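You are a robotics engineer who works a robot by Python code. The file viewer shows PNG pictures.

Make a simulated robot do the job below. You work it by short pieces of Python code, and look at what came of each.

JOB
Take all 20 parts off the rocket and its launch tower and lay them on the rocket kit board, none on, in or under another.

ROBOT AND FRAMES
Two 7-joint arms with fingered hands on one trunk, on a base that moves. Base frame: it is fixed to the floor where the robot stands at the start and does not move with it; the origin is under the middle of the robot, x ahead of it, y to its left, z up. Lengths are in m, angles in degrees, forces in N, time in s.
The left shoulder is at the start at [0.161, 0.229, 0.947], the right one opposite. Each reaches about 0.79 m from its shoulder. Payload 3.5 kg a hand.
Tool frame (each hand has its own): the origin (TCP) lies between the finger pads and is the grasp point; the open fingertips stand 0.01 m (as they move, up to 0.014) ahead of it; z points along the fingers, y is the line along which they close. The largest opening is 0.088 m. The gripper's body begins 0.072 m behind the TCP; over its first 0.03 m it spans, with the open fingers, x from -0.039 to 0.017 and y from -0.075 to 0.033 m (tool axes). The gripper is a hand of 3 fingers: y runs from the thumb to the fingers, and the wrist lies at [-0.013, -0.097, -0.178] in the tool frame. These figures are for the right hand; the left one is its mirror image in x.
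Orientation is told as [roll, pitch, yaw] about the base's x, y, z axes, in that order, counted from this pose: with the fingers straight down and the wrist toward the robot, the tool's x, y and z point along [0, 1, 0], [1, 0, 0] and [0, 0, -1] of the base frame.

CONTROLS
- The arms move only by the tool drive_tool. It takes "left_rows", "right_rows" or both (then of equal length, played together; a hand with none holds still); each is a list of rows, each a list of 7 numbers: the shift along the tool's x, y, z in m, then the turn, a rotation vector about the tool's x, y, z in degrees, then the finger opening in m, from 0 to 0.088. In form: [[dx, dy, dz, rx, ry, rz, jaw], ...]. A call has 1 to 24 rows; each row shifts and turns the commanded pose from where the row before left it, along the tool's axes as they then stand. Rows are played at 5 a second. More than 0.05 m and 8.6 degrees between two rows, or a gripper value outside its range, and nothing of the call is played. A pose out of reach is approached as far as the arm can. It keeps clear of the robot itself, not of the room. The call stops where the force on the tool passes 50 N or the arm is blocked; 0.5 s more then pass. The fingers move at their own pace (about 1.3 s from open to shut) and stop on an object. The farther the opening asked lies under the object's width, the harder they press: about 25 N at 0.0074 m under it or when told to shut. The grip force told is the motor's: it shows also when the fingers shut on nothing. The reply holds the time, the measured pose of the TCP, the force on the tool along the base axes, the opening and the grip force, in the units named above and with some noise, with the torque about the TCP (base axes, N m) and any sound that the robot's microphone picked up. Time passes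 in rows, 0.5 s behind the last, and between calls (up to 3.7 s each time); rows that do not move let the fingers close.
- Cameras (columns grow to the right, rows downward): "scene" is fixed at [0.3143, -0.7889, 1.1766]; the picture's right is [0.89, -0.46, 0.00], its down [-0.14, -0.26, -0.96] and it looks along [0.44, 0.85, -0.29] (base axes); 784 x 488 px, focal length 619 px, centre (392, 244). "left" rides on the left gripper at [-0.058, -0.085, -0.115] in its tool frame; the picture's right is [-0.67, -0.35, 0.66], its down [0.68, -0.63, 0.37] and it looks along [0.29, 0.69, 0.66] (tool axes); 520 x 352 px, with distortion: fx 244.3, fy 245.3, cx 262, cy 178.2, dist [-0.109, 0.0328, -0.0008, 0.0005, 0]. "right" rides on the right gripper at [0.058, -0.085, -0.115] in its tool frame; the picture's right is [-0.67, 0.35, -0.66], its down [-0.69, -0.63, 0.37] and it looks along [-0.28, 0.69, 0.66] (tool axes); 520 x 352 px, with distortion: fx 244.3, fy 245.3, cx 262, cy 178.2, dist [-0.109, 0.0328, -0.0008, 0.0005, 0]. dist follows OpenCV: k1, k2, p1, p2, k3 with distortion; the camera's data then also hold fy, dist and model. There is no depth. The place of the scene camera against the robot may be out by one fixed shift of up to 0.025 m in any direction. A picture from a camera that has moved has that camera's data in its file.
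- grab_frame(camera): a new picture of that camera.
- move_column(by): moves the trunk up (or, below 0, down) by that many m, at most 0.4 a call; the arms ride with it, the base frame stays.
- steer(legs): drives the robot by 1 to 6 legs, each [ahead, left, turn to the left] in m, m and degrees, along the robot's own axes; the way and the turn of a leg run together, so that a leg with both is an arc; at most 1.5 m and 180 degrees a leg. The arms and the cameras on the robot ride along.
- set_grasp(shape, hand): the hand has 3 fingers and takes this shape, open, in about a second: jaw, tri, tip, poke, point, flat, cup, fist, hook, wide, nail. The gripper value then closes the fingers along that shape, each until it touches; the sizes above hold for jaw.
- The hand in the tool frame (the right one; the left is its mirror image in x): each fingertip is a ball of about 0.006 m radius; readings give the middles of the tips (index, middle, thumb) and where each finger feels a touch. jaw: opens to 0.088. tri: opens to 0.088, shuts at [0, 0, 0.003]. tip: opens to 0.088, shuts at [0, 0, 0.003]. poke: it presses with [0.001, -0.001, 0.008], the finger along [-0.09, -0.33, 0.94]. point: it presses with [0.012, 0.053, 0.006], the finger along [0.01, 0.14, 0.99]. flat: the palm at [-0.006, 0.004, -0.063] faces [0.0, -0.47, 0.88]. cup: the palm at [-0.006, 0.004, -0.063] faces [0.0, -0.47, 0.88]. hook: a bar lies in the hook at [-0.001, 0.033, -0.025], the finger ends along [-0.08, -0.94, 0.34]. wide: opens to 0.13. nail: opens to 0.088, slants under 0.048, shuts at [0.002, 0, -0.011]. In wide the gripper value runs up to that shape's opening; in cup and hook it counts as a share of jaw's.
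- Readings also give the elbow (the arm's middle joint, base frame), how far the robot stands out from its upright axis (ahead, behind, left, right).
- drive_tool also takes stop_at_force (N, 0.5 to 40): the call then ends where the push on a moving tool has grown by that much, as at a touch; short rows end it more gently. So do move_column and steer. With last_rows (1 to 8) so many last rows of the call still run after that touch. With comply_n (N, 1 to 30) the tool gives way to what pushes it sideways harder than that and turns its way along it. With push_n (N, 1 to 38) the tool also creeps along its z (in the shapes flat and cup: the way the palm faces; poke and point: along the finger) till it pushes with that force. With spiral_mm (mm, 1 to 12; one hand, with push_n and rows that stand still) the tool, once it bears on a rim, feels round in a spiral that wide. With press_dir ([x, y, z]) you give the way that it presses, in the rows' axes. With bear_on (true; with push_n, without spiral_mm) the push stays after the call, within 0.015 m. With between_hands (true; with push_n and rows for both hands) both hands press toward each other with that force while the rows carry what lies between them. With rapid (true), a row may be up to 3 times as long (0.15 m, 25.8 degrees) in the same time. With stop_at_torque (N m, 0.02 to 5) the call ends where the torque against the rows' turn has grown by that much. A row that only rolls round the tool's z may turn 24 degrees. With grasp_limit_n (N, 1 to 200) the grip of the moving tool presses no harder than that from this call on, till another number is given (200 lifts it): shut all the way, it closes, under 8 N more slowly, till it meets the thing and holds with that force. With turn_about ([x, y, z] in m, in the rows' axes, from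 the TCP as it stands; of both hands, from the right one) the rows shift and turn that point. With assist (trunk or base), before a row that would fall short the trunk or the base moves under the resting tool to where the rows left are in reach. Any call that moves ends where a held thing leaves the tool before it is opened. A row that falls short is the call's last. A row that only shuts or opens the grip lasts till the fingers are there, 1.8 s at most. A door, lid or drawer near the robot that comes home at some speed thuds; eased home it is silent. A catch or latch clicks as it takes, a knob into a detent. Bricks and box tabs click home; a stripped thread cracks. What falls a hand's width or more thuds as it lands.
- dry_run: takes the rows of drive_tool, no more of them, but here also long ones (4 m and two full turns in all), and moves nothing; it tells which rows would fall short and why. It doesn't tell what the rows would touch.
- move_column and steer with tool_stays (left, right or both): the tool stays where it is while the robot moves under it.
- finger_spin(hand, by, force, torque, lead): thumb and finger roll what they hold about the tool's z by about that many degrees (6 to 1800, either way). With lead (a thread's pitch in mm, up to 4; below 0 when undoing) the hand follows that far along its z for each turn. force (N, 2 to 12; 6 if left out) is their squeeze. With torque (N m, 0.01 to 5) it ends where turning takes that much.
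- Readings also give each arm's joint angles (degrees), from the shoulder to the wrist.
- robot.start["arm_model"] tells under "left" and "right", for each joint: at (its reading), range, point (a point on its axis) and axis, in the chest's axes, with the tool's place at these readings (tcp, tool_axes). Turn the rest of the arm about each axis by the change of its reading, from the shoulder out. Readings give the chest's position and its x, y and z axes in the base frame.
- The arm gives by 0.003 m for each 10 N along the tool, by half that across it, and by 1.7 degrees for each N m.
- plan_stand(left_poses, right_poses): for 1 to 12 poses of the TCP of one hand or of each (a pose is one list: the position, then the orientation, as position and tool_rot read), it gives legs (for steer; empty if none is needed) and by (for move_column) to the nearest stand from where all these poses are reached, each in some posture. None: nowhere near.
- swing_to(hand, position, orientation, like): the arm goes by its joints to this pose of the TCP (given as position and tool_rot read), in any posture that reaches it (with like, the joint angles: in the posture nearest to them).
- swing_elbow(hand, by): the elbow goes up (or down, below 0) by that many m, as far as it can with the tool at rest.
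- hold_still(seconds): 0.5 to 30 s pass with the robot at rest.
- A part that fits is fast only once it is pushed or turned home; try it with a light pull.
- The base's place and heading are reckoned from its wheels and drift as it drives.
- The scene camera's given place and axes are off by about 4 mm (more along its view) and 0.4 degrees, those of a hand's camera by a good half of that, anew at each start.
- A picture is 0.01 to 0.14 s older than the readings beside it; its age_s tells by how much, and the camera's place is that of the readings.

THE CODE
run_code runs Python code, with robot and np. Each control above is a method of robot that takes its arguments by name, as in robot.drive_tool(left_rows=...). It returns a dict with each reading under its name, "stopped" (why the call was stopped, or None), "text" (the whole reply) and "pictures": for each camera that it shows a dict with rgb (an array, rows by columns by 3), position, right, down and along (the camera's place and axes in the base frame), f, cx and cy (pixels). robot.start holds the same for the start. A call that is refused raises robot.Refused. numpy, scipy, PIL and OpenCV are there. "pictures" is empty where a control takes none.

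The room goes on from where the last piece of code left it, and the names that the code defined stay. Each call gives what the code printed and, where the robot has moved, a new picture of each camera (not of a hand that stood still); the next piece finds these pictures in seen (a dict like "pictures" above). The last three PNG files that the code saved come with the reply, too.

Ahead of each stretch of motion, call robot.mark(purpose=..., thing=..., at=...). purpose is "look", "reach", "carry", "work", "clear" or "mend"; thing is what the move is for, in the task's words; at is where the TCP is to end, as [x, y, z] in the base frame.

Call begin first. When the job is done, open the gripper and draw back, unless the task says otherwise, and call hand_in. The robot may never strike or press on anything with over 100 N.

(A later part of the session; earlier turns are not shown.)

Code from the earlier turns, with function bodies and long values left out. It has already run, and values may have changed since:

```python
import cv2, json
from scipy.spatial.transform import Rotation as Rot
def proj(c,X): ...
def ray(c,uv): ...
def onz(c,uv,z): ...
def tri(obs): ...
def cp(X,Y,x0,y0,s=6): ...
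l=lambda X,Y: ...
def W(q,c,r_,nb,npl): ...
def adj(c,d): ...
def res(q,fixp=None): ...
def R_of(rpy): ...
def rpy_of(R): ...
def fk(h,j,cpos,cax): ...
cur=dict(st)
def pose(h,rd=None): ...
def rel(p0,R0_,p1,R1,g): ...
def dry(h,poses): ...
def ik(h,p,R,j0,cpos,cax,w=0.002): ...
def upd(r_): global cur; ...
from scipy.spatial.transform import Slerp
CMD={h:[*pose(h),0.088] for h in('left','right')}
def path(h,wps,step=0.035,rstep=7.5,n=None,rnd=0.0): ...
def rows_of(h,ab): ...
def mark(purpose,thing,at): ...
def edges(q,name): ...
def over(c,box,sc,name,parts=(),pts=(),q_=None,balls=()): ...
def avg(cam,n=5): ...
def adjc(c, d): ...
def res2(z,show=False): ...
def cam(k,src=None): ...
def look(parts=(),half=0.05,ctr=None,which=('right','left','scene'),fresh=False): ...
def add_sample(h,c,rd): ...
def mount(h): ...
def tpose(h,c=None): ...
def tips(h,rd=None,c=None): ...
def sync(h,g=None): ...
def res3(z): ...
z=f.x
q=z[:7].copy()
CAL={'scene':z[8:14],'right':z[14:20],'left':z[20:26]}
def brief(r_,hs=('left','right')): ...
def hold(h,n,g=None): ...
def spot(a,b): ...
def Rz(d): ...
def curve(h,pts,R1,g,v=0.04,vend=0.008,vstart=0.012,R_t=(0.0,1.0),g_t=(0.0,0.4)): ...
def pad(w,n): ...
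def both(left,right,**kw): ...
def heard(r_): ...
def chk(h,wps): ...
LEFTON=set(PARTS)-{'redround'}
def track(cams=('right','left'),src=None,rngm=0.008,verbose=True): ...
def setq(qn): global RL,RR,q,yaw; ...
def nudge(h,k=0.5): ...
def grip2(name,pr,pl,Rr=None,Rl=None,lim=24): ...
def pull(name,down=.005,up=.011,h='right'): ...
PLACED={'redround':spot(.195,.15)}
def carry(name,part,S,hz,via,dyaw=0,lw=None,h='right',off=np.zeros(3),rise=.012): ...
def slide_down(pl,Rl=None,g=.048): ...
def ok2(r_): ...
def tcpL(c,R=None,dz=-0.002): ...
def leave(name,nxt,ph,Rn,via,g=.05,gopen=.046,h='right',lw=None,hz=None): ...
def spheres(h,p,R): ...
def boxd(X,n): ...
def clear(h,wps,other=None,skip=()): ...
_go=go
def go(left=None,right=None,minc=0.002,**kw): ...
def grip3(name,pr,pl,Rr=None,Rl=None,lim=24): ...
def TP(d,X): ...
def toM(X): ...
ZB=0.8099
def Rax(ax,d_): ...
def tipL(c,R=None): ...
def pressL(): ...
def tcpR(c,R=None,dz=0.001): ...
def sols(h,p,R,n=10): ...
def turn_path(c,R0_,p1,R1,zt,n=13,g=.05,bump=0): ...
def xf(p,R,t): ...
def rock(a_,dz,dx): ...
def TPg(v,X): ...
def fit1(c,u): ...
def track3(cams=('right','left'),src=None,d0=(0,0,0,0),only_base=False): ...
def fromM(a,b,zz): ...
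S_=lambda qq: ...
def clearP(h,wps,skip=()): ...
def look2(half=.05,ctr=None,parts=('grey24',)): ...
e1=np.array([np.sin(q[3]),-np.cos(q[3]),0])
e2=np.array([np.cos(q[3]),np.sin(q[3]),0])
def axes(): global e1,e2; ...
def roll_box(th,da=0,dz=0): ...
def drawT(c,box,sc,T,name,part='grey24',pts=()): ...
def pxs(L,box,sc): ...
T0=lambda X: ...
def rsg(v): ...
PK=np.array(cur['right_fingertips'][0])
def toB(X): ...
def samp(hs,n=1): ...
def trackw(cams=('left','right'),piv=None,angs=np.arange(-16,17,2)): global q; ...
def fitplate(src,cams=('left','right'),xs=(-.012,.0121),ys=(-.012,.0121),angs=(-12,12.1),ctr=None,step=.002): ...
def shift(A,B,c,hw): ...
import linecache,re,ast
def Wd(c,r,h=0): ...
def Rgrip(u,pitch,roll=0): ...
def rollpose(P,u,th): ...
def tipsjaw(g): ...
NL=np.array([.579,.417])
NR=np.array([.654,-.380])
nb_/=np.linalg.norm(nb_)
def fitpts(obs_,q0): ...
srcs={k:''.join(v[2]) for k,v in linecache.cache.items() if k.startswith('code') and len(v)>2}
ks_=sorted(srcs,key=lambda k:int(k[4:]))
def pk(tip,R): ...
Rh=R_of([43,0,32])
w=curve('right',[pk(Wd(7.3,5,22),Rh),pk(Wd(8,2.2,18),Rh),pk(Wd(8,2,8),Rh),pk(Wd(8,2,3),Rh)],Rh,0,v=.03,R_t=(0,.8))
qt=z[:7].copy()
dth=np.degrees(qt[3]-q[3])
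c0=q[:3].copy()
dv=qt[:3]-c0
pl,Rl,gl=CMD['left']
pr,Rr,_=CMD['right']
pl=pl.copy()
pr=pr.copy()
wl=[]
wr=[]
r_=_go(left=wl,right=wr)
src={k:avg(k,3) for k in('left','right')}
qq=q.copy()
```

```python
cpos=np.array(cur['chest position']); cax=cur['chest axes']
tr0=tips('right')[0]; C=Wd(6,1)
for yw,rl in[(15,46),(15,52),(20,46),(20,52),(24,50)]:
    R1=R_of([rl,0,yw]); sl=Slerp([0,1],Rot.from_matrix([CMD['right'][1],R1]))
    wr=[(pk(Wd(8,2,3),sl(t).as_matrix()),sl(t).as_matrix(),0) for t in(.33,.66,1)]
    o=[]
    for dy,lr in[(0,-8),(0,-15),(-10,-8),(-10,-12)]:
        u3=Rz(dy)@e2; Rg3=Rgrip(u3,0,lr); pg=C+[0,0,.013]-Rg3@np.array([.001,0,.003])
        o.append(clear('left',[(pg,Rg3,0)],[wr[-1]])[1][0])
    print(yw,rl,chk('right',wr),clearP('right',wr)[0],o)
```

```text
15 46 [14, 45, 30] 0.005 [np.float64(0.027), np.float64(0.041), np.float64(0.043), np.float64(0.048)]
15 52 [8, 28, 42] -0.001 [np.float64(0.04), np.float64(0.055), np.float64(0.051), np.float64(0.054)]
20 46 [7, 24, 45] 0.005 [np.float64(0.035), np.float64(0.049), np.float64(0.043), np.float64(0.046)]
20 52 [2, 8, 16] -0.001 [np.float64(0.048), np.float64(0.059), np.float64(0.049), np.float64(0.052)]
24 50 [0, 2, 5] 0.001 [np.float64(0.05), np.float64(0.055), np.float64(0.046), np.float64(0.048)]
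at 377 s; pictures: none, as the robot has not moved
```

```python
def tposeN(h,n=6):
    T=[tpose(h) for i in range(n)]
    return np.mean([t[0] for t in T],0),Rot.from_matrix([t[1] for t in T]).mean().as_matrix()
def tipsN(h):
    p,R=tposeN(h); return p+np.array(cur[h+'_fingertips'])@R.T
def recal(h,F=None):
    p,R=tposeN(h); F=np.array(cur[h+'_mean force'] if F is None else F,float); Ft=R.T@F
    p2=p-R@(Ft*np.array([.00018,.00018,.00036])); print('recal',h,((p2-CMD[h][0])*1e3).round(1),np.degrees(Rot.from_matrix(R@CMD[h][1].T).as_rotvec()).round(1)); CMD[h][0]=p2
recal('left'); recal('right')
pr,Rr,_=CMD['right']; tipc=pr+Rr@PK; print(toB(tipc))
Rh=R_of([44,0,14]); sl=Slerp([0,1],Rot.from_matrix([Rr,Rh])); tipn=Wd(8,2,3)
wr=[(pk(tipc+(tipn-tipc)*t,sl(t).as_matrix()),sl(t).as_matrix(),0) for t in(.2,.45,.7,.9,1,1,1,1)]
C=Wd(6,1); Rg3=Rgrip(Rz(-3)@e2,0,-9); pg=C+[0,0,.0135]-Rg3@np.array([.001,0,.003])
p0,R0l,_=CMD['left']; sl=Slerp([0,1],Rot.from_matrix([R0l,Rg3])); wl=[]
for s,t,g in[(.1,-.3,.042),(.4,-.35,.042),(.8,-.3,.042),(1,0,.042),(1,.5,.042),(1,.9,.042),(1,1,.042),(1,1,.042)]:
    p=p0+(pg-p0)*s; p[2]=p0[2]+(pg[2]-p0[2])*t; R1=sl(s).as_matrix(); wl.append((p,R1,g)); print(toB(p+tipsjaw(g)@R1.T).tolist())
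ck=chk('left',wl),chk('right',wr); print(ck,clear('left',wl,wr)[1],clearP('right',wr))
assert '!' not in ck[0]+ck[1]
mark('reach','blue round brick',pg)
r_=_go(left=wl,right=wr)
print(toB(tipsN('left')),toB(tipsN('right'))[0])
qq=track(rngm=.004); setq(qq); axes(); print(toB(tipsN('left')),toB(tipsN('right'))[0])
look(('blueround','rednear','white24','base'),.06,ctr=Wd(6,2,5),which=('right','left'))
```

```text
recal left [-1.4 -0.9 -4. ] [-0.  -0.  -0.1]
recal right [-5.3 -0.9  0.6] [-0.1 -0.   0.1]
[[7.78 1.94 4.6 ]]
[[6.0, 2.95, 22.9], [5.12, 2.85, 22.0], [6.06, -0.42, 20.5]]
[[6.16, 2.86, 22.8], [5.28, 2.81, 21.5], [6.03, -0.52, 21.4]]
[[6.36, 2.73, 22.1], [5.48, 2.74, 20.2], [5.99, -0.63, 21.8]]
[[6.46, 2.66, 20.2], [5.59, 2.7, 18.0], [5.96, -0.68, 20.4]]
[[6.46, 2.66, 17.3], [5.59, 2.7, 15.1], [5.96, -0.68, 17.5]]
[[6.46, 2.66, 15.0], [5.59, 2.7, 12.8], [5.96, -0.68, 15.2]]
[[6.46, 2.66, 14.4], [5.59, 2.7, 12.2], [5.96, -0.68, 14.6]]
[[6.46, 2.66, 14.4], [5.59, 2.7, 12.2], [5.96, -0.68, 14.6]]
([36, 35, 34, 34, 35, 35, 35, 35], [9, 49, 37, 28, 24, 24, 24, 24]) (np.float64(0.024), 'hand', [0, 0], 0) (np.float64(0.006), 'grey24', 7, 4)
t 379.3 stopped: None ['right_touch: [[-0.0019, 0.002, 0.0062], -, -]']
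  l [0.6758 0.0121 0.8342] [-8.9  0.  -6.7] F [0.3, -0.6, -0.7] M [0.0, -0.07, -0.01] gap 0.0413 grip 0.1 err [0.8 1.3 1.2]
  r [ 0.6914 -0.023   0.8217] [43.7 -0.3 14.2] F [-1.2, 1.4, 8.9] M [0.03, 0.0, 0.02] gap 0.0001 grip 0.0 err [1.9 1.6 1.7]
[[ 6.43  2.75 14.  ]
 [ 5.49  2.77 13.6 ]
 [ 5.9  -0.64 16.2 ]] [7.91 2.08 5.  ]
track ('right', 'left') [-0.5  0.7] -0.01 score 33.8 at0 29.9
[[ 6.47  2.78 14.  ]
 [ 5.53  2.81 13.6 ]
 [ 5.94 -0.61 16.2 ]] [7.95 2.12 5.  ]
at 379 s; pictures: scene, right, left, a.png
```

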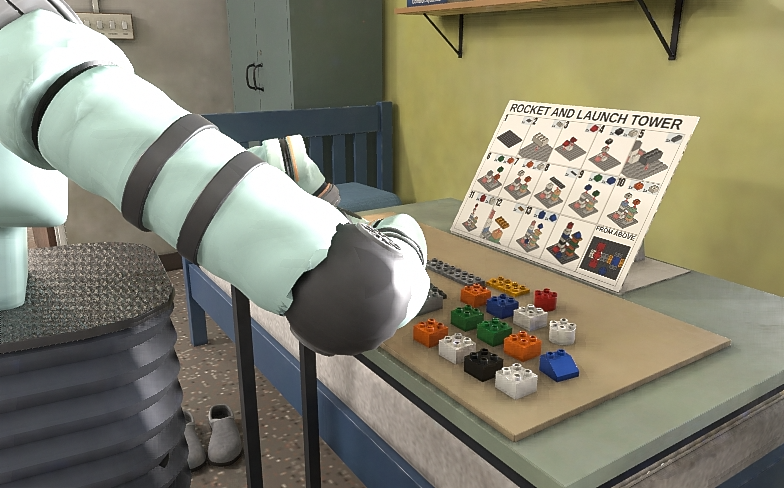

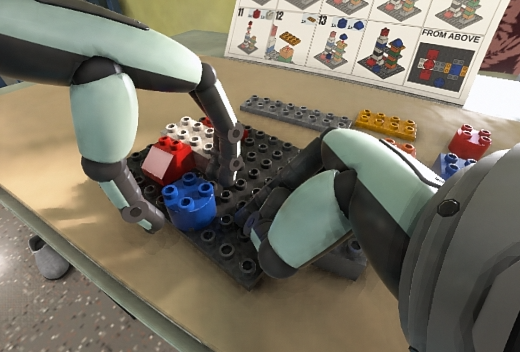

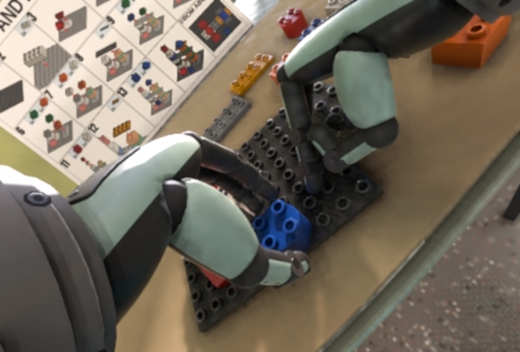

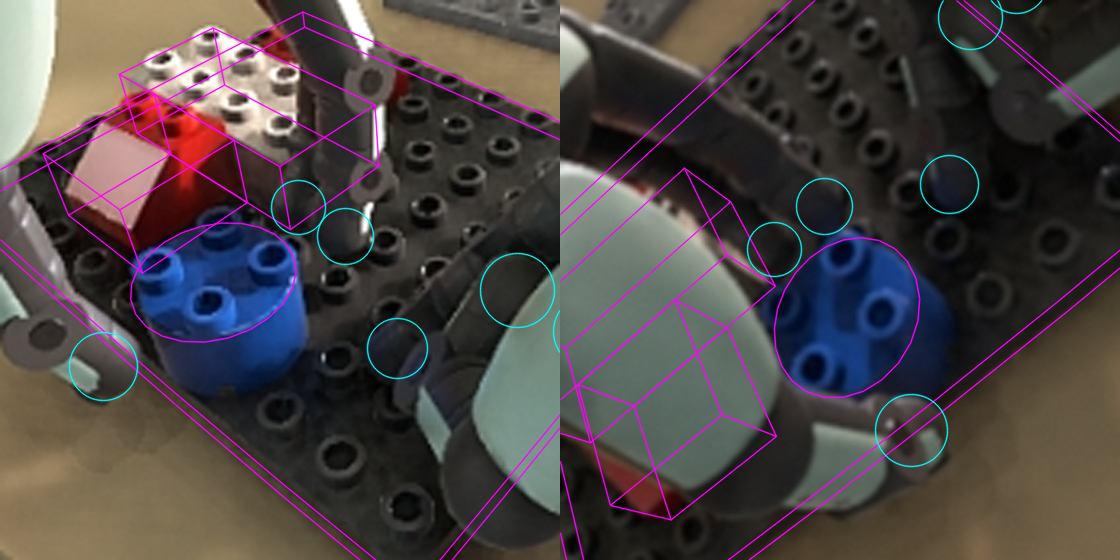

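```python
samp('right',2)
Rg4=Rgrip(Rz(-3)@e2,-4,-7); pg4=CMD['left'][0]+np.array([-.001,-.001,-.0028])
mark('reach','blue round brick',pg4)
r_=_go(left=[(pg4,Rg4,.042),(pg4,Rg4,.031),(pg4,Rg4,.025),(pg4,Rg4,.025),(pg4,Rg4,.025)])
samp('left right',3)
print(toB(tipsN('left')),toB(tipsN('right'))[0])
look(('blueround','rednear','white24','base'),.05,ctr=Wd(6,1.5,8),which=('right','left'))
```

```text
379.8 r [-1.8, -0.3, 9.9] [-0.47, 0.9, 9.6] 0.0001 0.0 [[2.0, 0.5, 1.7], [-8.1, -2.8, -39.5], [5.1, -3.3, -34.7]] [[-0.0025, 0.0002, 0.008], None, None]
380.3 r [-1.3, 0.3, 9.6] [-1.78, 0.59, 9.59] 0.0001 0.0 [[2.0, 0.5, 1.7], [-8.1, -2.8, -39.5], [5.1, -3.3, -34.7]] [[-0.0027, 0.0024, 0.0076], None, None]
t 382.9 stopped: None ['left_mean force: [-0.37, -0.79, 0.64]', 'left_touch: [[-0.0041, 0.0152, 0.0011], [0.0086, 0.0149, 0.0021], [0.0, -0.0151, 0.0021]]', 'right_mean force: [-3.18, 0.34, 9.33]', 'right_touch: [[-0.0029, 0.0031, 0.0081], -, -]']
  l [0.6753 0.0097 0.8315] [-7.1 -3.8 -6.6] F [-0.8, -2.5, 2.3] M [-0.01, -0.01, 0.03] gap 0.0288 grip 13.6 err [ 1.3 -0.1  1.3]
  r [ 0.6905 -0.0244  0.8227] [43.9 -0.3 14.2] F [-1.9, 0.5, 10.0] M [0.05, 0.0, -0.02] gap 0.0001 grip 0.1 err [1.  0.2 2.6]
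383.4 l [-0.2, -2.0, 2.9] [-1.07, -1.84, 2.44] 0.0272 8.8 [[-6.1, 18.2, 3.1], [9.6, 19.5, 4.1], [-1.3, -18.8, 2.0]] [[-0.0033, 0.0157, 0.0024], [0.0083, 0.0144, 0.0029], [-0.0001, -0.0155, 0.0023]]
383.4 r [-2.6, 1.1, 9.0] [-3.48, 0.57, 9.08] 0.0001 0.1 [[2.5, 0.8, 3.2], [-8.1, -2.8, -39.5], [5.1, -3.3, -34.7]] [[-0.003, 0.0028, 0.0078], None, None]
383.9 l [0.4, -3.2, 3.2] [-0.46, -2.52, 3.06] 0.0268 6.2 [[-4.9, 18.0, 2.9], [10.3, 19.6, 2.7], [-0.2, -20.0, 2.0]] [[-0.004, 0.0148, 0.003], [0.0084, 0.0147, 0.0029], [0.0001, -0.0166, 0.0008]]
383.9 r [-3.2, 0.7, 9.5] [-3.09, 0.5, 9.09] 0.0001 0.0 [[2.5, 0.8, 3.2], [-8.1, -2.8, -39.5], [5.1, -3.3, -34.7]] [[-0.0026, 0.0033, 0.0078], None, None]
384.4 l [0.4, -1.7, 2.4] [-0.14, -2.21, 2.84] 0.0264 6.0 [[-6.1, 18.6, 2.8], [9.6, 19.2, 2.7], [-0.2, -20.0, 2.0]] [[-0.0043, 0.0148, 0.0038], [0.0069, 0.0149, 0.003], [-0.0007, -0.0159, 0.0035]]
384.4 r [-1.9, 0.6, 10.2] [-2.35, 0.59, 8.81] 0.0001 0.1 [[2.5, 0.8, 3.2], [-8.1, -2.8, -39.5], [5.1, -3.3, -34.7]] [[-0.0037, 0.0035, 0.0087], None, None]
[[ 6.58  2.24 14.6 ]
 [ 5.59  2.33 12.8 ]
 [ 6.08 -0.18 12.1 ]] [7.97 2.15 5.7 ]
at 384 s; pictures: scene, left, a.png
```

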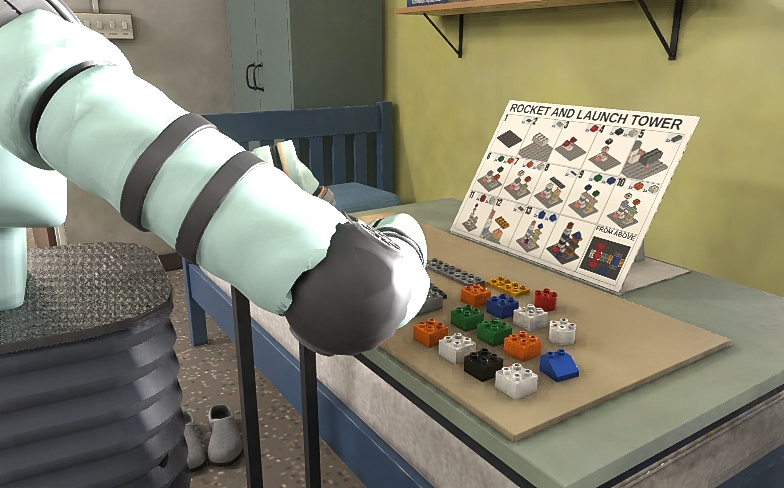

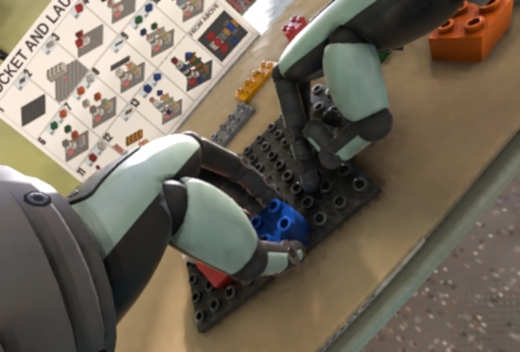

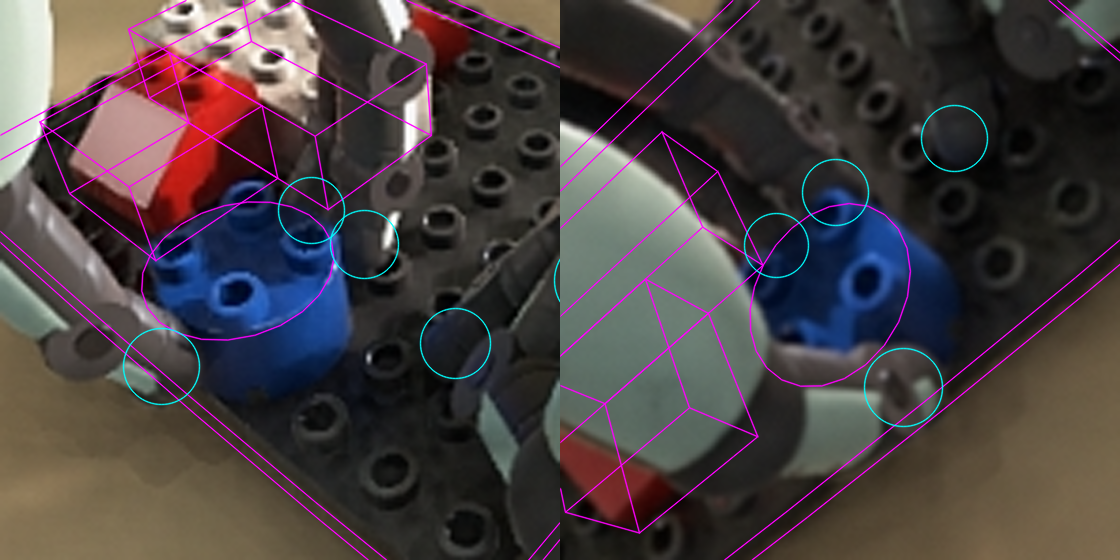

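```python
for k in ks_:
    for m in re.finditer(r'^def (\w+)\((.*)\):',srcs[k],re.M):
        if any(s in m.group(1) for s in('peel','pull','pop','take','pry','grip','carry','leave')): print(k,m.group(0))
for k in ks_:
    if "'work'" in srcs[k] and 70<int(k[4:])<112: print(k,[l.strip()[:220] for l in srcs[k].split('\n') if "'work'" in l or 'go(' in l][:4])
```

```text
code28 def grip2(name,pr,pl,Rr=None,Rl=None,lim=24):
code28 def pull(name,down=.005,up=.011,h='right'):
code29 def carry(name,part,S,hz,via,dyaw=0,lw=None,h='right',off=np.zeros(3),rise=.012):
code29 def leave(name,nxt,ph,Rn,via,g=.05,gopen=.046,h='right',lw=None):
code32 def leave(name,nxt,ph,Rn,via,g=.05,gopen=.046,h='right',lw=None,hz=None):
code37 def grip3(name,pr,pl,Rr=None,Rl=None,lim=24):
code170 def Rgrip(u,pitch,roll=0):
code77 ["mark('work','base plate, hold it down',pL-[0,0,.006])", "r_=go(left=[(pL-[0,0,z_],Rl,gL) for z_ in(.002,.004,.006)]); print(toM(tips('left')))"]
code80 ["mark('work','long grey brick, pull it off',pR+[0,0,.013])", 'r_=go(left=[(pL-[0,0,z_],Rl,gL) for z_ in(.001,.002,.002,.002,.002)],right=[(pR+[0,0,.006*f_]-e2*.0005*f_,Rax(e1,-3.5*f_)@Rax(e2,2*f_)@Rr,0) for f_ in(.1,.3,.55,.8,1)])']
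code86 ["mark('work','base plate, hold it down',pp)", 'r_=go(left=[(c+[0,0,.003],RL,gL),((c+pp)/2+[0,0,.004],RL,gL),(pp+[0,0,.003],RL,gL)]+[(pp-[0,0,z_],RL,gL) for z_ in(0,.003,.007,.011,.014)])', "mark('work','long grey brick, pull it off',pR+[0,0,.013])", 'r_=go(right=[(pR+[0,0,.008*f_],Rax(e1,3*f_)@Rr,0) for f_ in(.15,.35,.57,.8,1)])']
code88 ['r_=go(right=[(pg,Rq,0)]*4,left=pad([(pL-[0,0,z_],Rl,gL) for z_ in(.001,.002,.003)],4),grasp_limit_n=200)', "mark('work','long grey brick, lift it off',pg+[0,0,.013])", "r_=go(right=[(pg+[0,0,z_],Rq,0) for z_ in(.001,.0025,.005)]); print(toM(tips('right')))"]
code89 ["mark('work','long grey brick, rock it loose',pR)", "r_=go(right=[rock(2,-.002,0),rock(5,-.003,.0002),rock(8,-.003,.0005),rock(11,-.0028,.0008)]); print(toM(tips('right')))"]
code91 ["mark('work','long grey brick, lever it loose',pR-e1*.005)", 'r_=go(right=[(pR-e1*.005*f_-[0,0,.0005*f_],Rax(e2,-2*f_)@Rr,0) for f_ in(.3,.65,1)],left=[(pL+e1*.003*f_,Rl,gL) for f_ in(.3,.65,1)])']
code95 ["mark('work','long grey brick, peel it off',pR+[0,0,.013])", 'r_=go(right=[(pR+e1*.004*g_+[0,0,.0055*f_],Rax(e2,2*f_)@Rr,0) for f_,g_ in((.1,.5),(.4,.85),(.7,1),(1,1))],left=[(pL-e2*.002*f_-e1*.001*f_,Rl,gL) for f_ in(.5,1,1,1)])']
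code110 ["mark('work','grey 2x4 brick, pull it off',wr[-1][0])", 'r_=go(right=wr)']
at 384 s; pictures: none, as the robot has not moved
```

```python
pr,Rr,_=CMD['right']; pr=pr.copy()
mark('work','base plate, hold it down',pr)
r_=_go(right=[(pr+np.array([-.0005,0,-d]),Rr,0) for d in(.002,.004,.0055)])
samp('left right',2)
```

```text
t 385.5 stopped: None ['left_touch: [[-0.0034, 0.0148, 0.0033], [0.0067, 0.0154, 0.0033], [-0.0002, -0.0149, 0.0037]]', 'right_touch: [[-0.0034, 0.0036, 0.008], -, -]']
  l [0.6754 0.0101 0.8319] [-7.1 -3.8 -6.6] F [0.7, -1.7, 2.7] M [-0.02, 0.02, -0.01] gap 0.0264 grip 5.5 err [1.4 0.2 1.7]
  r [ 0.6899 -0.0233  0.8225] [44.  -0.6 14.2] F [1.1, 1.5, 20.6] M [0.11, -0.06, -0.03] gap 0.0001 grip 0.0 err [0.9 1.3 8. ]
386.1 l [0.6, -2.5, 2.5] [0.09, -2.99, 2.9] 0.0267 5.1 [[-5.1, 19.1, 3.5], [9.6, 19.2, 2.7], [-0.1, -20.0, 1.5]] [[-0.0033, 0.0148, 0.0022], [0.0068, 0.0149, 0.0026], [0.0003, -0.0164, 0.0032]]
386.1 r [1.1, 3.3, 20.8] [1.4, 1.3, 20.21] 0.0001 0.0 [[1.9, -0.1, 3.7], [-8.1, -2.8, -39.5], [5.1, -3.3, -34.7]] [[-0.0033, 0.0031, 0.0074], None, None]
386.6 l [0.9, -2.4, 2.4] [0.44, -2.53, 2.73] 0.0267 5.5 [[-5.1, 19.1, 3.5], [9.6, 19.2, 2.7], [-0.1, -20.0, 1.5]] [[-0.004, 0.0149, 0.0033], [0.0074, 0.0151, 0.0023], [0.0003, -0.0152, 0.0034]]
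386.6 r [1.5, 1.2, 21.0] [1.82, 1.69, 20.5] 0.0001 0.1 [[1.1, 1.1, 2.7], [-8.1, -2.8, -39.5], [5.1, -3.3, -34.7]] [[-0.0027, 0.0025, 0.0084], None, None]
at 387 s; pictures: scene
```

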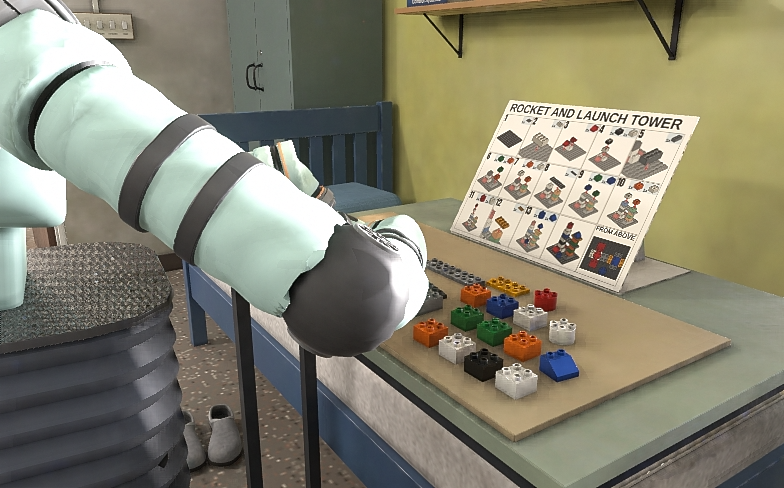

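```python
p0,Rl,_=CMD['left']; p0=p0.copy(); pr,Rr,_=CMD['right']; pr=pr.copy()
u3=Rz(-3)@e2; P=Wd(6,1)-u3*.015
wl=[(p0+[0,0,.0002],Rl,.016),(p0+[0,0,.0004],Rl,.016)]
for th,up in[(3,.0005),(7,.0015),(11,.003),(15,.005),(17,.008),(15,.012),(10,.016)]:
    Q=rollpose(P,u3,th); wl.append((P+Q@(p0-P)+[0,0,up],Q@Rl,.016))
wr=[(pr-[0,0,d],Rr,0) for d in(.001,.002,.002,.002,.002,.002,.002,.002,0)]
ck=chk('left',wl); print(ck,clear('left',wl,wr)); assert '!' not in ck
mark('work','blue round brick, pull it off',wl[-1][0])
r_=_go(left=wl,right=wr,grasp_limit_n=24)
print(toB(tipsN('left')),toB(tipsN('right'))[0])
qq=track(rngm=.006)
look(('blueround','rednear','white24','base'),.06,ctr=Wd(6,1.5,15),which=('right','left'))
```

```text
[34, 34, 33, 32, 30, 29, 29, 28, 29] ((np.float64(0.03), 'blueround', 7, 0), (np.float64(0.028), 'hand', [0, 0], 0))
t 388.5 stopped: stopped in row 7 (left hand): the held thing left the tool; the commanded pose is now the measured one ['right_touch: [[-0.0026, 0.0041, 0.0036], -, -]', 'heard: pop', 'stopped in row 7 (left hand): the held thing left the tool; the commanded pose is now the measured one']
  l [0.6728 0.0108 0.8372] [ -6.7 -15.3  -6.9] F [-0.3, 0.2, 0.7] M [0.01, -0.03, 0.0] gap 0.0168 grip 0.0 err [0. 0. 0.]
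  r [ 0.6944 -0.0237  0.8223] [44.  -0.9 14.3] F [1.0, 0.5, 3.9] M [-0.19, 0.08, 0.03] gap 0.0001 grip 0.0 err [0. 0. 0.]
[[ 6.57  1.75 22.1 ]
 [ 5.54  1.86 20.2 ]
 [ 6.05  0.08 15.9 ]] [7.99 2.33 6.6 ]
track ('right', 'left') [4.9 2.9] -1.16 score 29.5 at0 7.1
at 389 s; pictures: scene, right, left, a.png
```

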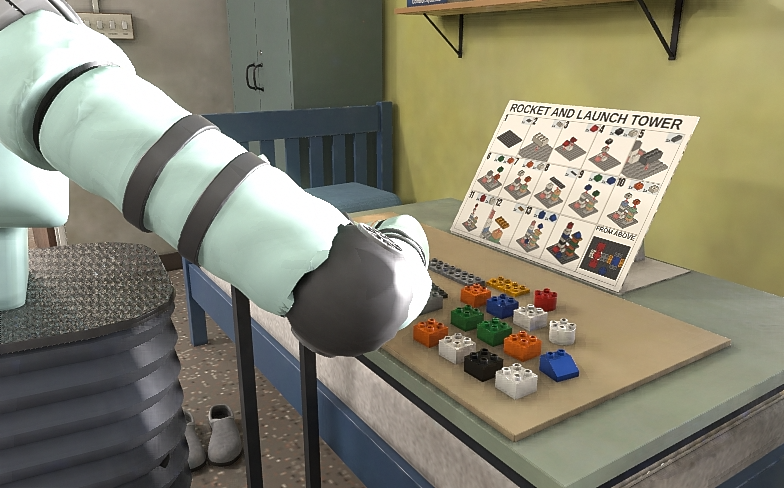

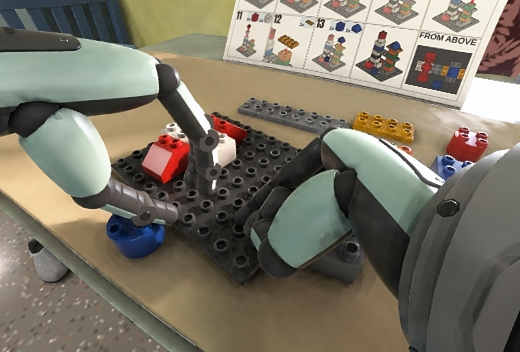

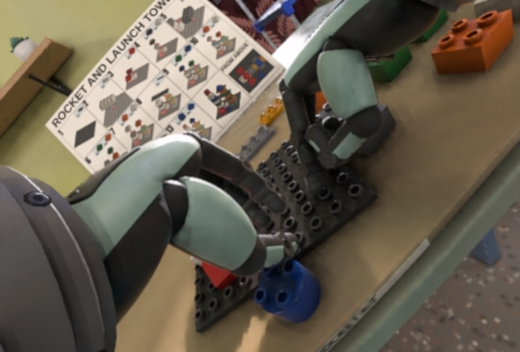

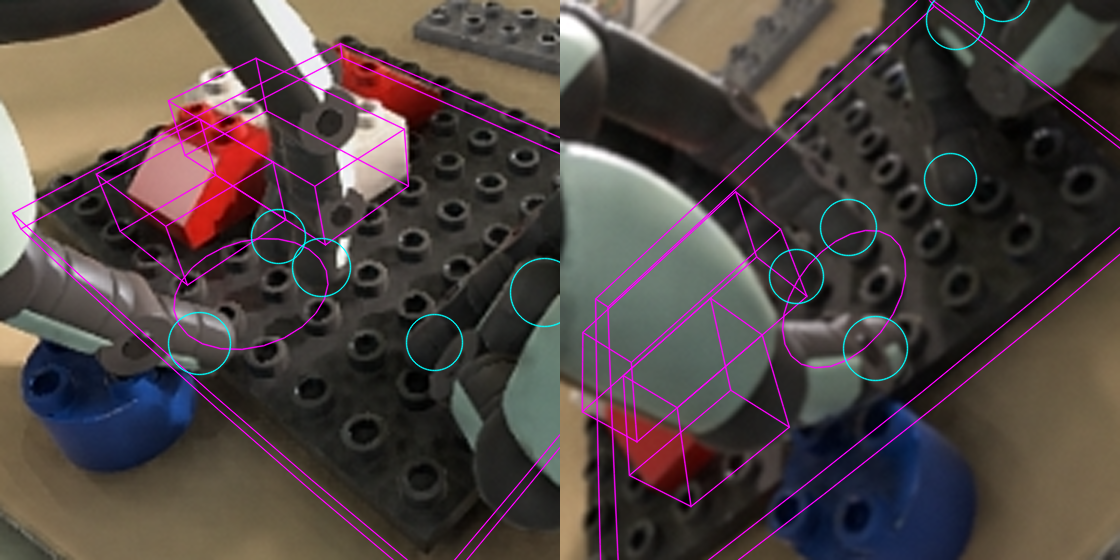

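```python
setq(qq); axes(); LEFTON.discard('blueround'); setq(track(rngm=.002)); axes()
print(q[:2]-z[:2],np.degrees(q[3]-z[3]))
cr=adjc(avg('right'),CAL['right']); cl=adjc(avg('left'),CAL['left'])
def silfit(cs,mask_f,c0,r=.0152,h=.019):
    a=np.linspace(0,2*np.pi,24,endpoint=False)
    Ms=[mask_f(c['rgb'].astype(int)) for c in cs]; best=[]
    for dx in np.arange(-.02,.0201,.001):
        for dy in np.arange(-.02,.0201,.001):
            X=np.r_[np.c_[c0[0]+dx+r*np.cos(a),c0[1]+dy+r*np.sin(a),0*a+ZB],np.c_[c0[0]+dx+r*np.cos(a),c0[1]+dy+r*np.sin(a),0*a+ZB+h]]; s=0
            for c,M in zip(cs,Ms):
                m=np.zeros(M.shape,np.uint8); cv2.fillConvexPoly(m,cv2.convexHull(np.round(proj(c,X)).astype(np.int32)),1); s+=(M&(m>0)).sum()/m.sum()
            best.append((s,c0[0]+dx,c0[1]+dy))
    return max(best)
s,x,y=silfit([cr,cl],lambda I:(I[...,2]>I[...,0]+25),Wd(5,-1.4)); Sb=np.array([x,y,ZB])
print(s,Sb,toB(Sb),'edge margin',(Sb[:2]-NL)@nb_-.0155)
a=np.linspace(0,2*np.pi,24); ring=[Sb+[.0152*np.cos(t),.0152*np.sin(t),0] for t in a]; edge=[np.r_[NL+(NR-NL)*t,ZB] for t in np.linspace(.4,.6,15)]
over(cr,(40,140,300,330),4,'/tmp/a.png',parts=('base',),pts=ring+edge)
over(cl,(180,170,440,352),4,'/tmp/b.png',parts=('base',),pts=ring+edge)
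```

```text
track ('right', 'left') [-0.1 -0. ] 0.12 score 32.0 at0 31.8
[ 0.00617199 -0.00139563] -12.120125824927301
1.3004881457707835 [0.64666452 0.02963228 0.8099    ] [[ 5.29 -1.12 -6.5 ]] edge margin 0.01557481436958388
at 389 s; pictures: a.png, b.png
```

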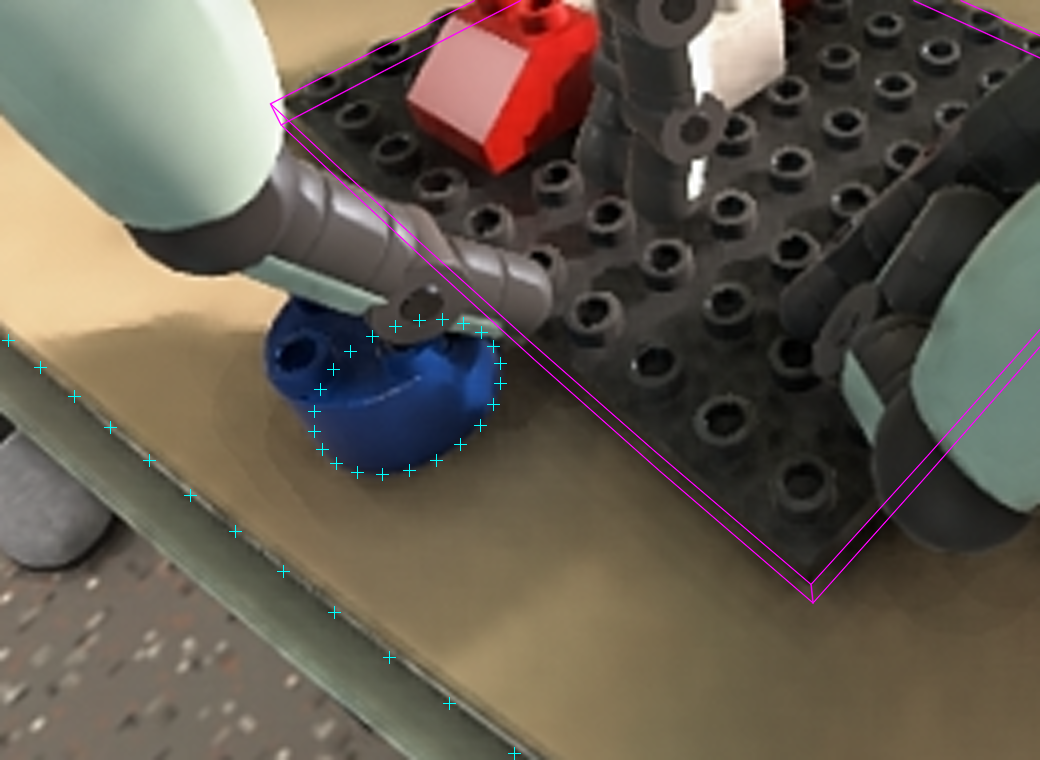

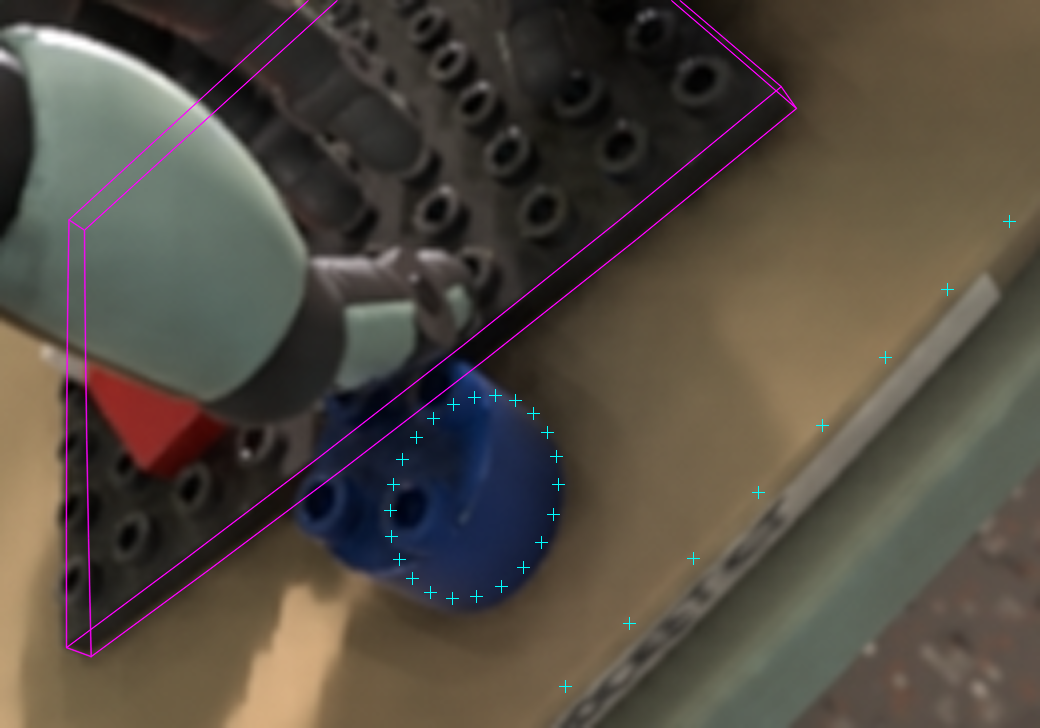

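```python
PLACED['blueround']=Sb
samp('right',3)
sync('left'); CMD['left'][0]=tposeN('left')[0]; CMD['left'][2]=.017; sync('right'); recal('right')
cpos=np.array(cur['chest position']); cax=cur['chest axes']
print(toB(tipsN('right'))[0],cur['right_joint angles'])
for dy in(0,10,20):
  for lr in(0,10,20):
    ur=Rz(dy)@e1; Rg=Rgrip(ur,0,lr); pg=Wd(3,2.15,12.5)-Rg@np.array([.001,0,.003])
    w=curve('left',[CMD['left'][0]+[0,0,.02],(CMD['left'][0]+pg)/2+[0,0,.028],pg+[0,0,.022],pg],Rg,.044,v=.02,R_t=(.1,.85))
    print(dy,lr,len(w),chk('left',w),clear('left',w),toB(pg+tipsjaw(.03)@Rg.T).tolist())
```

```text
389.1 r [2.6, -0.9, 8.8] [2.12, -0.77, 6.66] 0.0001 0.2 [[2.0, 0.4, 2.6], [-8.1, -2.8, -39.5], [5.1, -3.3, -34.7]] None
389.6 r [0.8, 0.5, 3.4] [1.83, -0.42, 6.17] 0.0001 0.1 [[2.0, 0.4, 2.6], [-8.1, -2.8, -39.5], [5.1, -3.3, -34.7]] [[-0.0014, 0.0037, 0.004], None, None]
390.1 r [2.4, -1.4, 9.6] [2.17, -0.74, 6.54] 0.0001 0.0 [[2.0, 0.4, 2.6], [-8.1, -2.8, -39.5], [5.1, -3.3, -34.7]] None
recal right [-0.6  0.8 -1.9] [-0.  0.  0.]
[8.21 2.12 5.6 ] [47.1, 46.9, -62.3, 101.8, -139.9, 29.7, -119.2]
0 0 15 [29, 28, 27, 27, 29, 31, 34, 37, 41, 46, 51, 56, 56, 55, 55] ((np.float64(0.031), 'rednear', 7, 14), (np.float64(0.046), 'hand', [0, 0], 0)) [[4.3, 1.77, 12.5], [4.3, 2.66, 12.5], [1.7, 2.09, 13.5]]
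0 10 15 [29, 28, 27, 27, 28, 29, 31, 34, 37, 40, 44, 48, 51, 51, 51] ((np.float64(0.031), 'rednear', 7, 14), (np.float64(0.046), 'hand', [0, 0], 0)) [[4.3, 1.78, 11.5], [4.3, 2.65, 13.9], [1.7, 2.08, 13.3]]
0 20 15 [29, 28, 27, 26, 27, 27, 29, 31, 33, 35, 38, 41, 43, 43, 44] ((np.float64(0.028), 'rednear', 7, 14), (np.float64(0.046), 'hand', [0, 0], 0)) [[4.3, 1.79, 10.4], [4.3, 2.63, 15.2], [1.7, 2.07, 13.1]]
10 0 14 [29, 28, 27, 27, 29, 31, 34, 37, 41, 46, 50, 55, 55, 55] ((np.float64(0.031), 'white24', 7, 13), (np.float64(0.046), 'hand', [0, 0], 0)) [[4.35, 2.0, 12.5], [4.19, 2.88, 12.5], [1.73, 1.86, 13.5]]
10 10 14 [29, 28, 27, 27, 28, 29, 31, 33, 36, 40, 43, 46, 47, 47] ((np.float64(0.031), 'rednear', 7, 13), (np.float64(0.046), 'hand', [0, 0], 0)) [[4.34, 2.01, 11.5], [4.19, 2.87, 13.9], [1.73, 1.85, 13.3]]
10 20 14 [29, 28, 27, 26, 27, 28, 29, 30, 32, 35, 37, 39, 40, 40] ((np.float64(0.029), 'rednear', 7, 13), (np.float64(0.046), 'hand', [0, 0], 0)) [[4.34, 2.02, 10.4], [4.2, 2.85, 15.2], [1.73, 1.84, 13.1]]
20 0 12 [29, 27, 27, 28, 30, 32, 36, 40, 44, 49, 50, 51] ((np.float64(0.03), 'white24', 7, 11), (np.float64(0.046), 'hand', [0, 0], 0)) [[4.35, 2.24, 12.5], [4.05, 3.07, 12.5], [1.8, 1.65, 13.5]]
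20 10 12 [29, 27, 27, 27, 28, 30, 32, 35, 38, 42, 43, 43] ((np.float64(0.031), 'rednear', 7, 11), (np.float64(0.046), 'hand', [0, 0], 0)) [[4.35, 2.24, 11.5], [4.05, 3.06, 13.9], [1.8, 1.64, 13.3]]
20 20 12 [29, 27, 27, 27, 27, 28, 30, 31, 34, 36, 37, 37] ((np.float64(0.029), 'rednear', 7, 11), (np.float64(0.046), 'hand', [0, 0], 0)) [[4.34, 2.26, 10.4], [4.06, 3.04, 15.2], [1.81, 1.63, 13.1]]
at 390 s; pictures: scene
```

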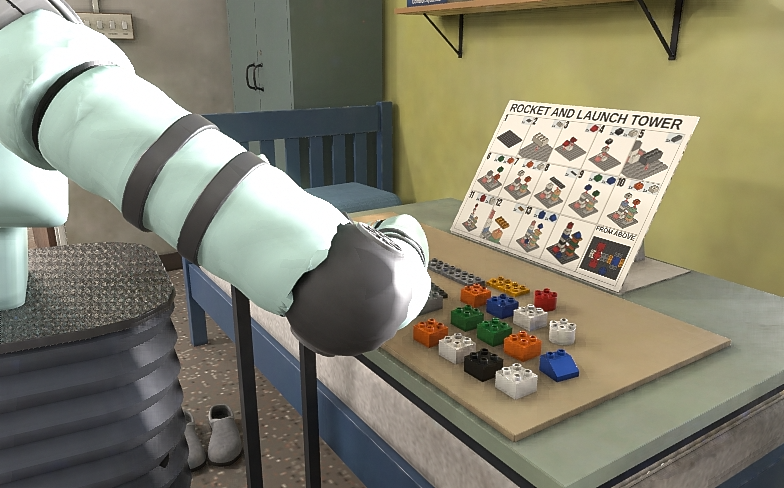

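```python
Rg=Rgrip(e1,-2,12); pg=Wd(3,2.06,12.6)-Rg@np.array([.001,0,.003])
p0=CMD['left'][0].copy()
w=curve('left',[p0+[0,0,.018],(p0+pg)/2+[0,0,.026],pg+[0,0,.022]-e2*.003,pg+[0,0,.008]-e2*.002,pg+[0,0,.003]],Rg,.046,v=.02,vend=.004,R_t=(.08,.8),g_t=(.12,.4))
for x in w: print(toB(x[0]+tipsjaw(x[2])@x[1].T).tolist())
pr,Rr,_=CMD['right']; pr=pr.copy(); pr2=pk(Wd(8,2,3),Rr)
wr=[(pr+(pr2-pr)*min(1,(i+1)/4),Rr,0,.0499) for i in range(len(w))]
ck=chk('left',w),chk('right',wr[:5]); print(ck,clear('left',w,wr),clearP('left',w)); assert '!' not in ck[0]+ck[1]
mark('reach','near red slope',pg)
r_=_go(left=w,right=wr,rstep=8.5)
setq(track(rngm=.004)); axes(); print(toB(tipsN('left')),toB(tipsN('right'))[0])
look(('rednear','white24','base'),.05,ctr=Wd(3,2,10),which=('right','left'))
```

```text
[[6.72, 1.51, 28.1], [5.84, 1.57, 26.5], [6.33, -0.2, 21.1]]
[[6.92, 2.35, 38.9], [6.05, 2.49, 37.7], [6.13, -1.07, 24.2]]
[[7.04, 2.3, 45.8], [6.19, 2.55, 45.1], [5.79, -0.98, 31.3]]
[[6.79, 2.38, 47.3], [5.98, 2.73, 47.2], [5.1, -0.71, 33.4]]
[[6.51, 2.43, 47.8], [5.75, 2.88, 48.2], [4.41, -0.41, 34.6]]
[[6.21, 2.44, 47.7], [5.51, 2.99, 48.6], [3.74, -0.1, 35.6]]
[[5.87, 2.41, 46.8], [5.25, 3.04, 48.1], [3.07, 0.21, 36.0]]
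[[5.5, 2.34, 44.9], [4.97, 3.04, 46.6], [2.42, 0.51, 35.6]]
[[5.11, 2.24, 42.2], [4.68, 3.01, 44.3], [1.81, 0.83, 34.6]]
[[4.81, 2.13, 38.1], [4.49, 2.94, 40.5], [1.34, 1.15, 32.4]]
[[4.83, 1.94, 31.7], [4.62, 2.79, 34.3], [1.25, 1.41, 27.9]]
[[4.83, 1.72, 26.2], [4.73, 2.58, 29.0], [1.21, 1.65, 24.5]]
[[4.81, 1.55, 21.8], [4.8, 2.42, 24.7], [1.19, 1.85, 21.8]]
[[4.81, 1.58, 19.0], [4.8, 2.45, 22.0], [1.19, 1.88, 19.1]]
[[4.81, 1.64, 17.0], [4.8, 2.5, 19.9], [1.19, 1.93, 17.0]]
[[4.81, 1.69, 15.3], [4.8, 2.56, 18.3], [1.19, 1.98, 15.4]]
([29, 28, 27, 27, 28, 29, 31, 33, 36, 39, 42, 45, 48, 49, 49, 49], [25, 24, 24, 24, 24]) ((np.float64(0.034), 'rednear', 7, 15), (np.float64(0.045), 'hand', [0, 0], 0)) (np.float64(0.045), 'blueround', 7, 15)
t 394.2 stopped: None ['right_touch: [[-0.0026, 0.0033, 0.0054], -, -]']
  l [0.6997 0.0638 0.835 ] [ 11.6  -1.9 -94.4] F [0.4, -0.7, -0.6] M [0.03, -0.02, 0.04] gap 0.0443 grip 0.0 err [1.6 2.1 0.3]
  r [ 0.6922 -0.0223  0.8216] [44.  -0.8 14.2] F [0.5, 0.4, 3.5] M [-0.12, 0.09, 0.12] gap 0.0001 grip 0.0 err [-0.8 -1.9  1.5]
track ('right', 'left') [-2.1 -1. ] -0.46 score 18.8 at0 9.0
[[ 4.58  1.95 16.4 ]
 [ 4.58  2.76 18.  ]
 [ 0.97  2.16 15.5 ]] [8.07 2.14 4.7 ]
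at 394 s; pictures: scene, left, a.png
```

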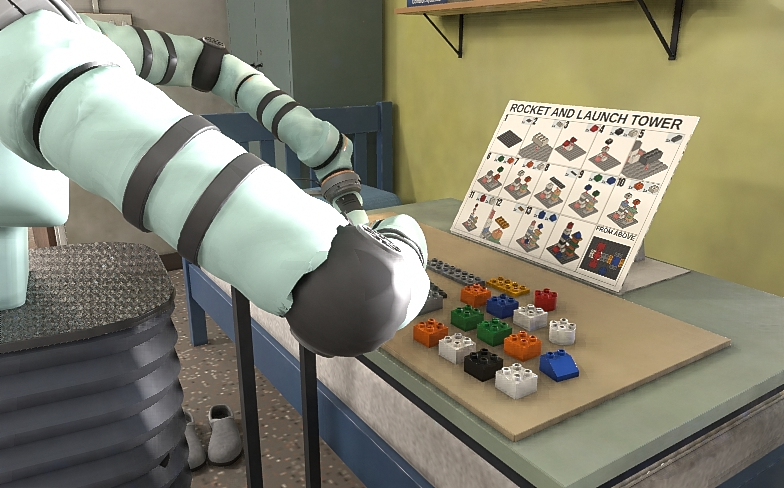

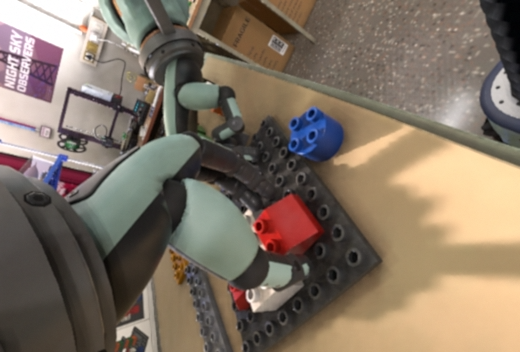

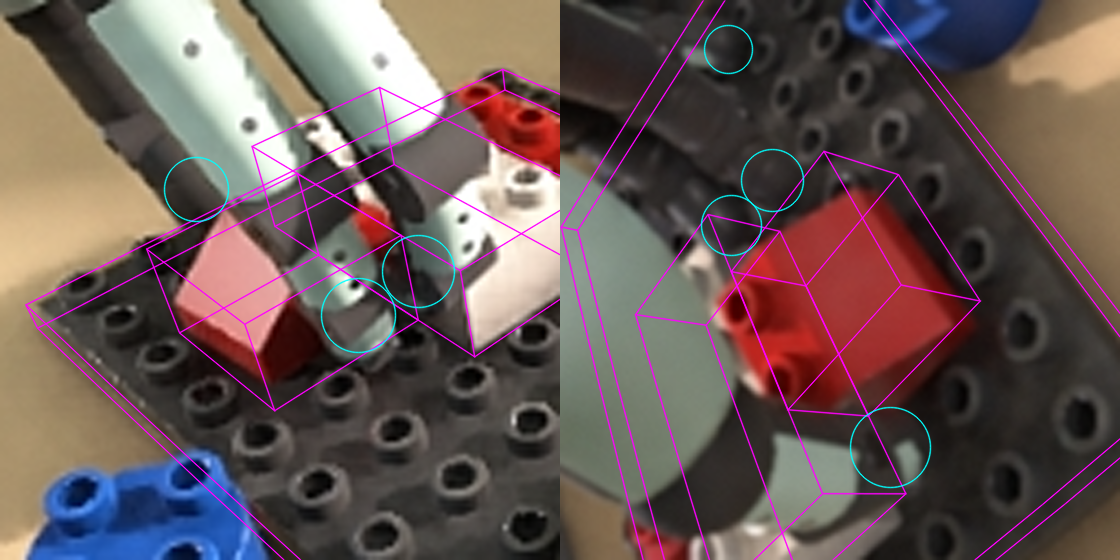

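```python
src={k:avg(k,4) for k in('left','right')}
q_=q.copy(); tl=tipsN('left')
for cams in(('left',),('right',)):
    qq=track(cams,src,rngm=.006); setq(qq); axes(); print(cams,toB(tl).tolist())
    if cams==('left',): ql=qq.copy()
    else: qr=qq.copy()
    setq(q_); axes()
over(adjc(src['left'],CAL['left']),(210,140,390,330),5,'/tmp/b.png',parts=('rednear','white24','base'),q_=ql,balls=list(tl))
over(adjc(src['right'],CAL['right']),(120,110,260,230),7,'/tmp/a.png',parts=('rednear','white24','base'),q_=qr,balls=list(tl))
```

```text
track ('left',) [2.3 3.7] 0.08 score 15.1 at0 0.8
('left',) [[4.82, 1.83, 16.4], [4.82, 2.64, 18.0], [1.21, 2.04, 15.5]]
track ('right',) [ 0. -0.] -0.0 score 18.0 at0 18.0
('right',) [[4.58, 1.95, 16.4], [4.58, 2.76, 18.0], [0.97, 2.16, 15.5]]
at 394 s; pictures: b.png, a.png
```

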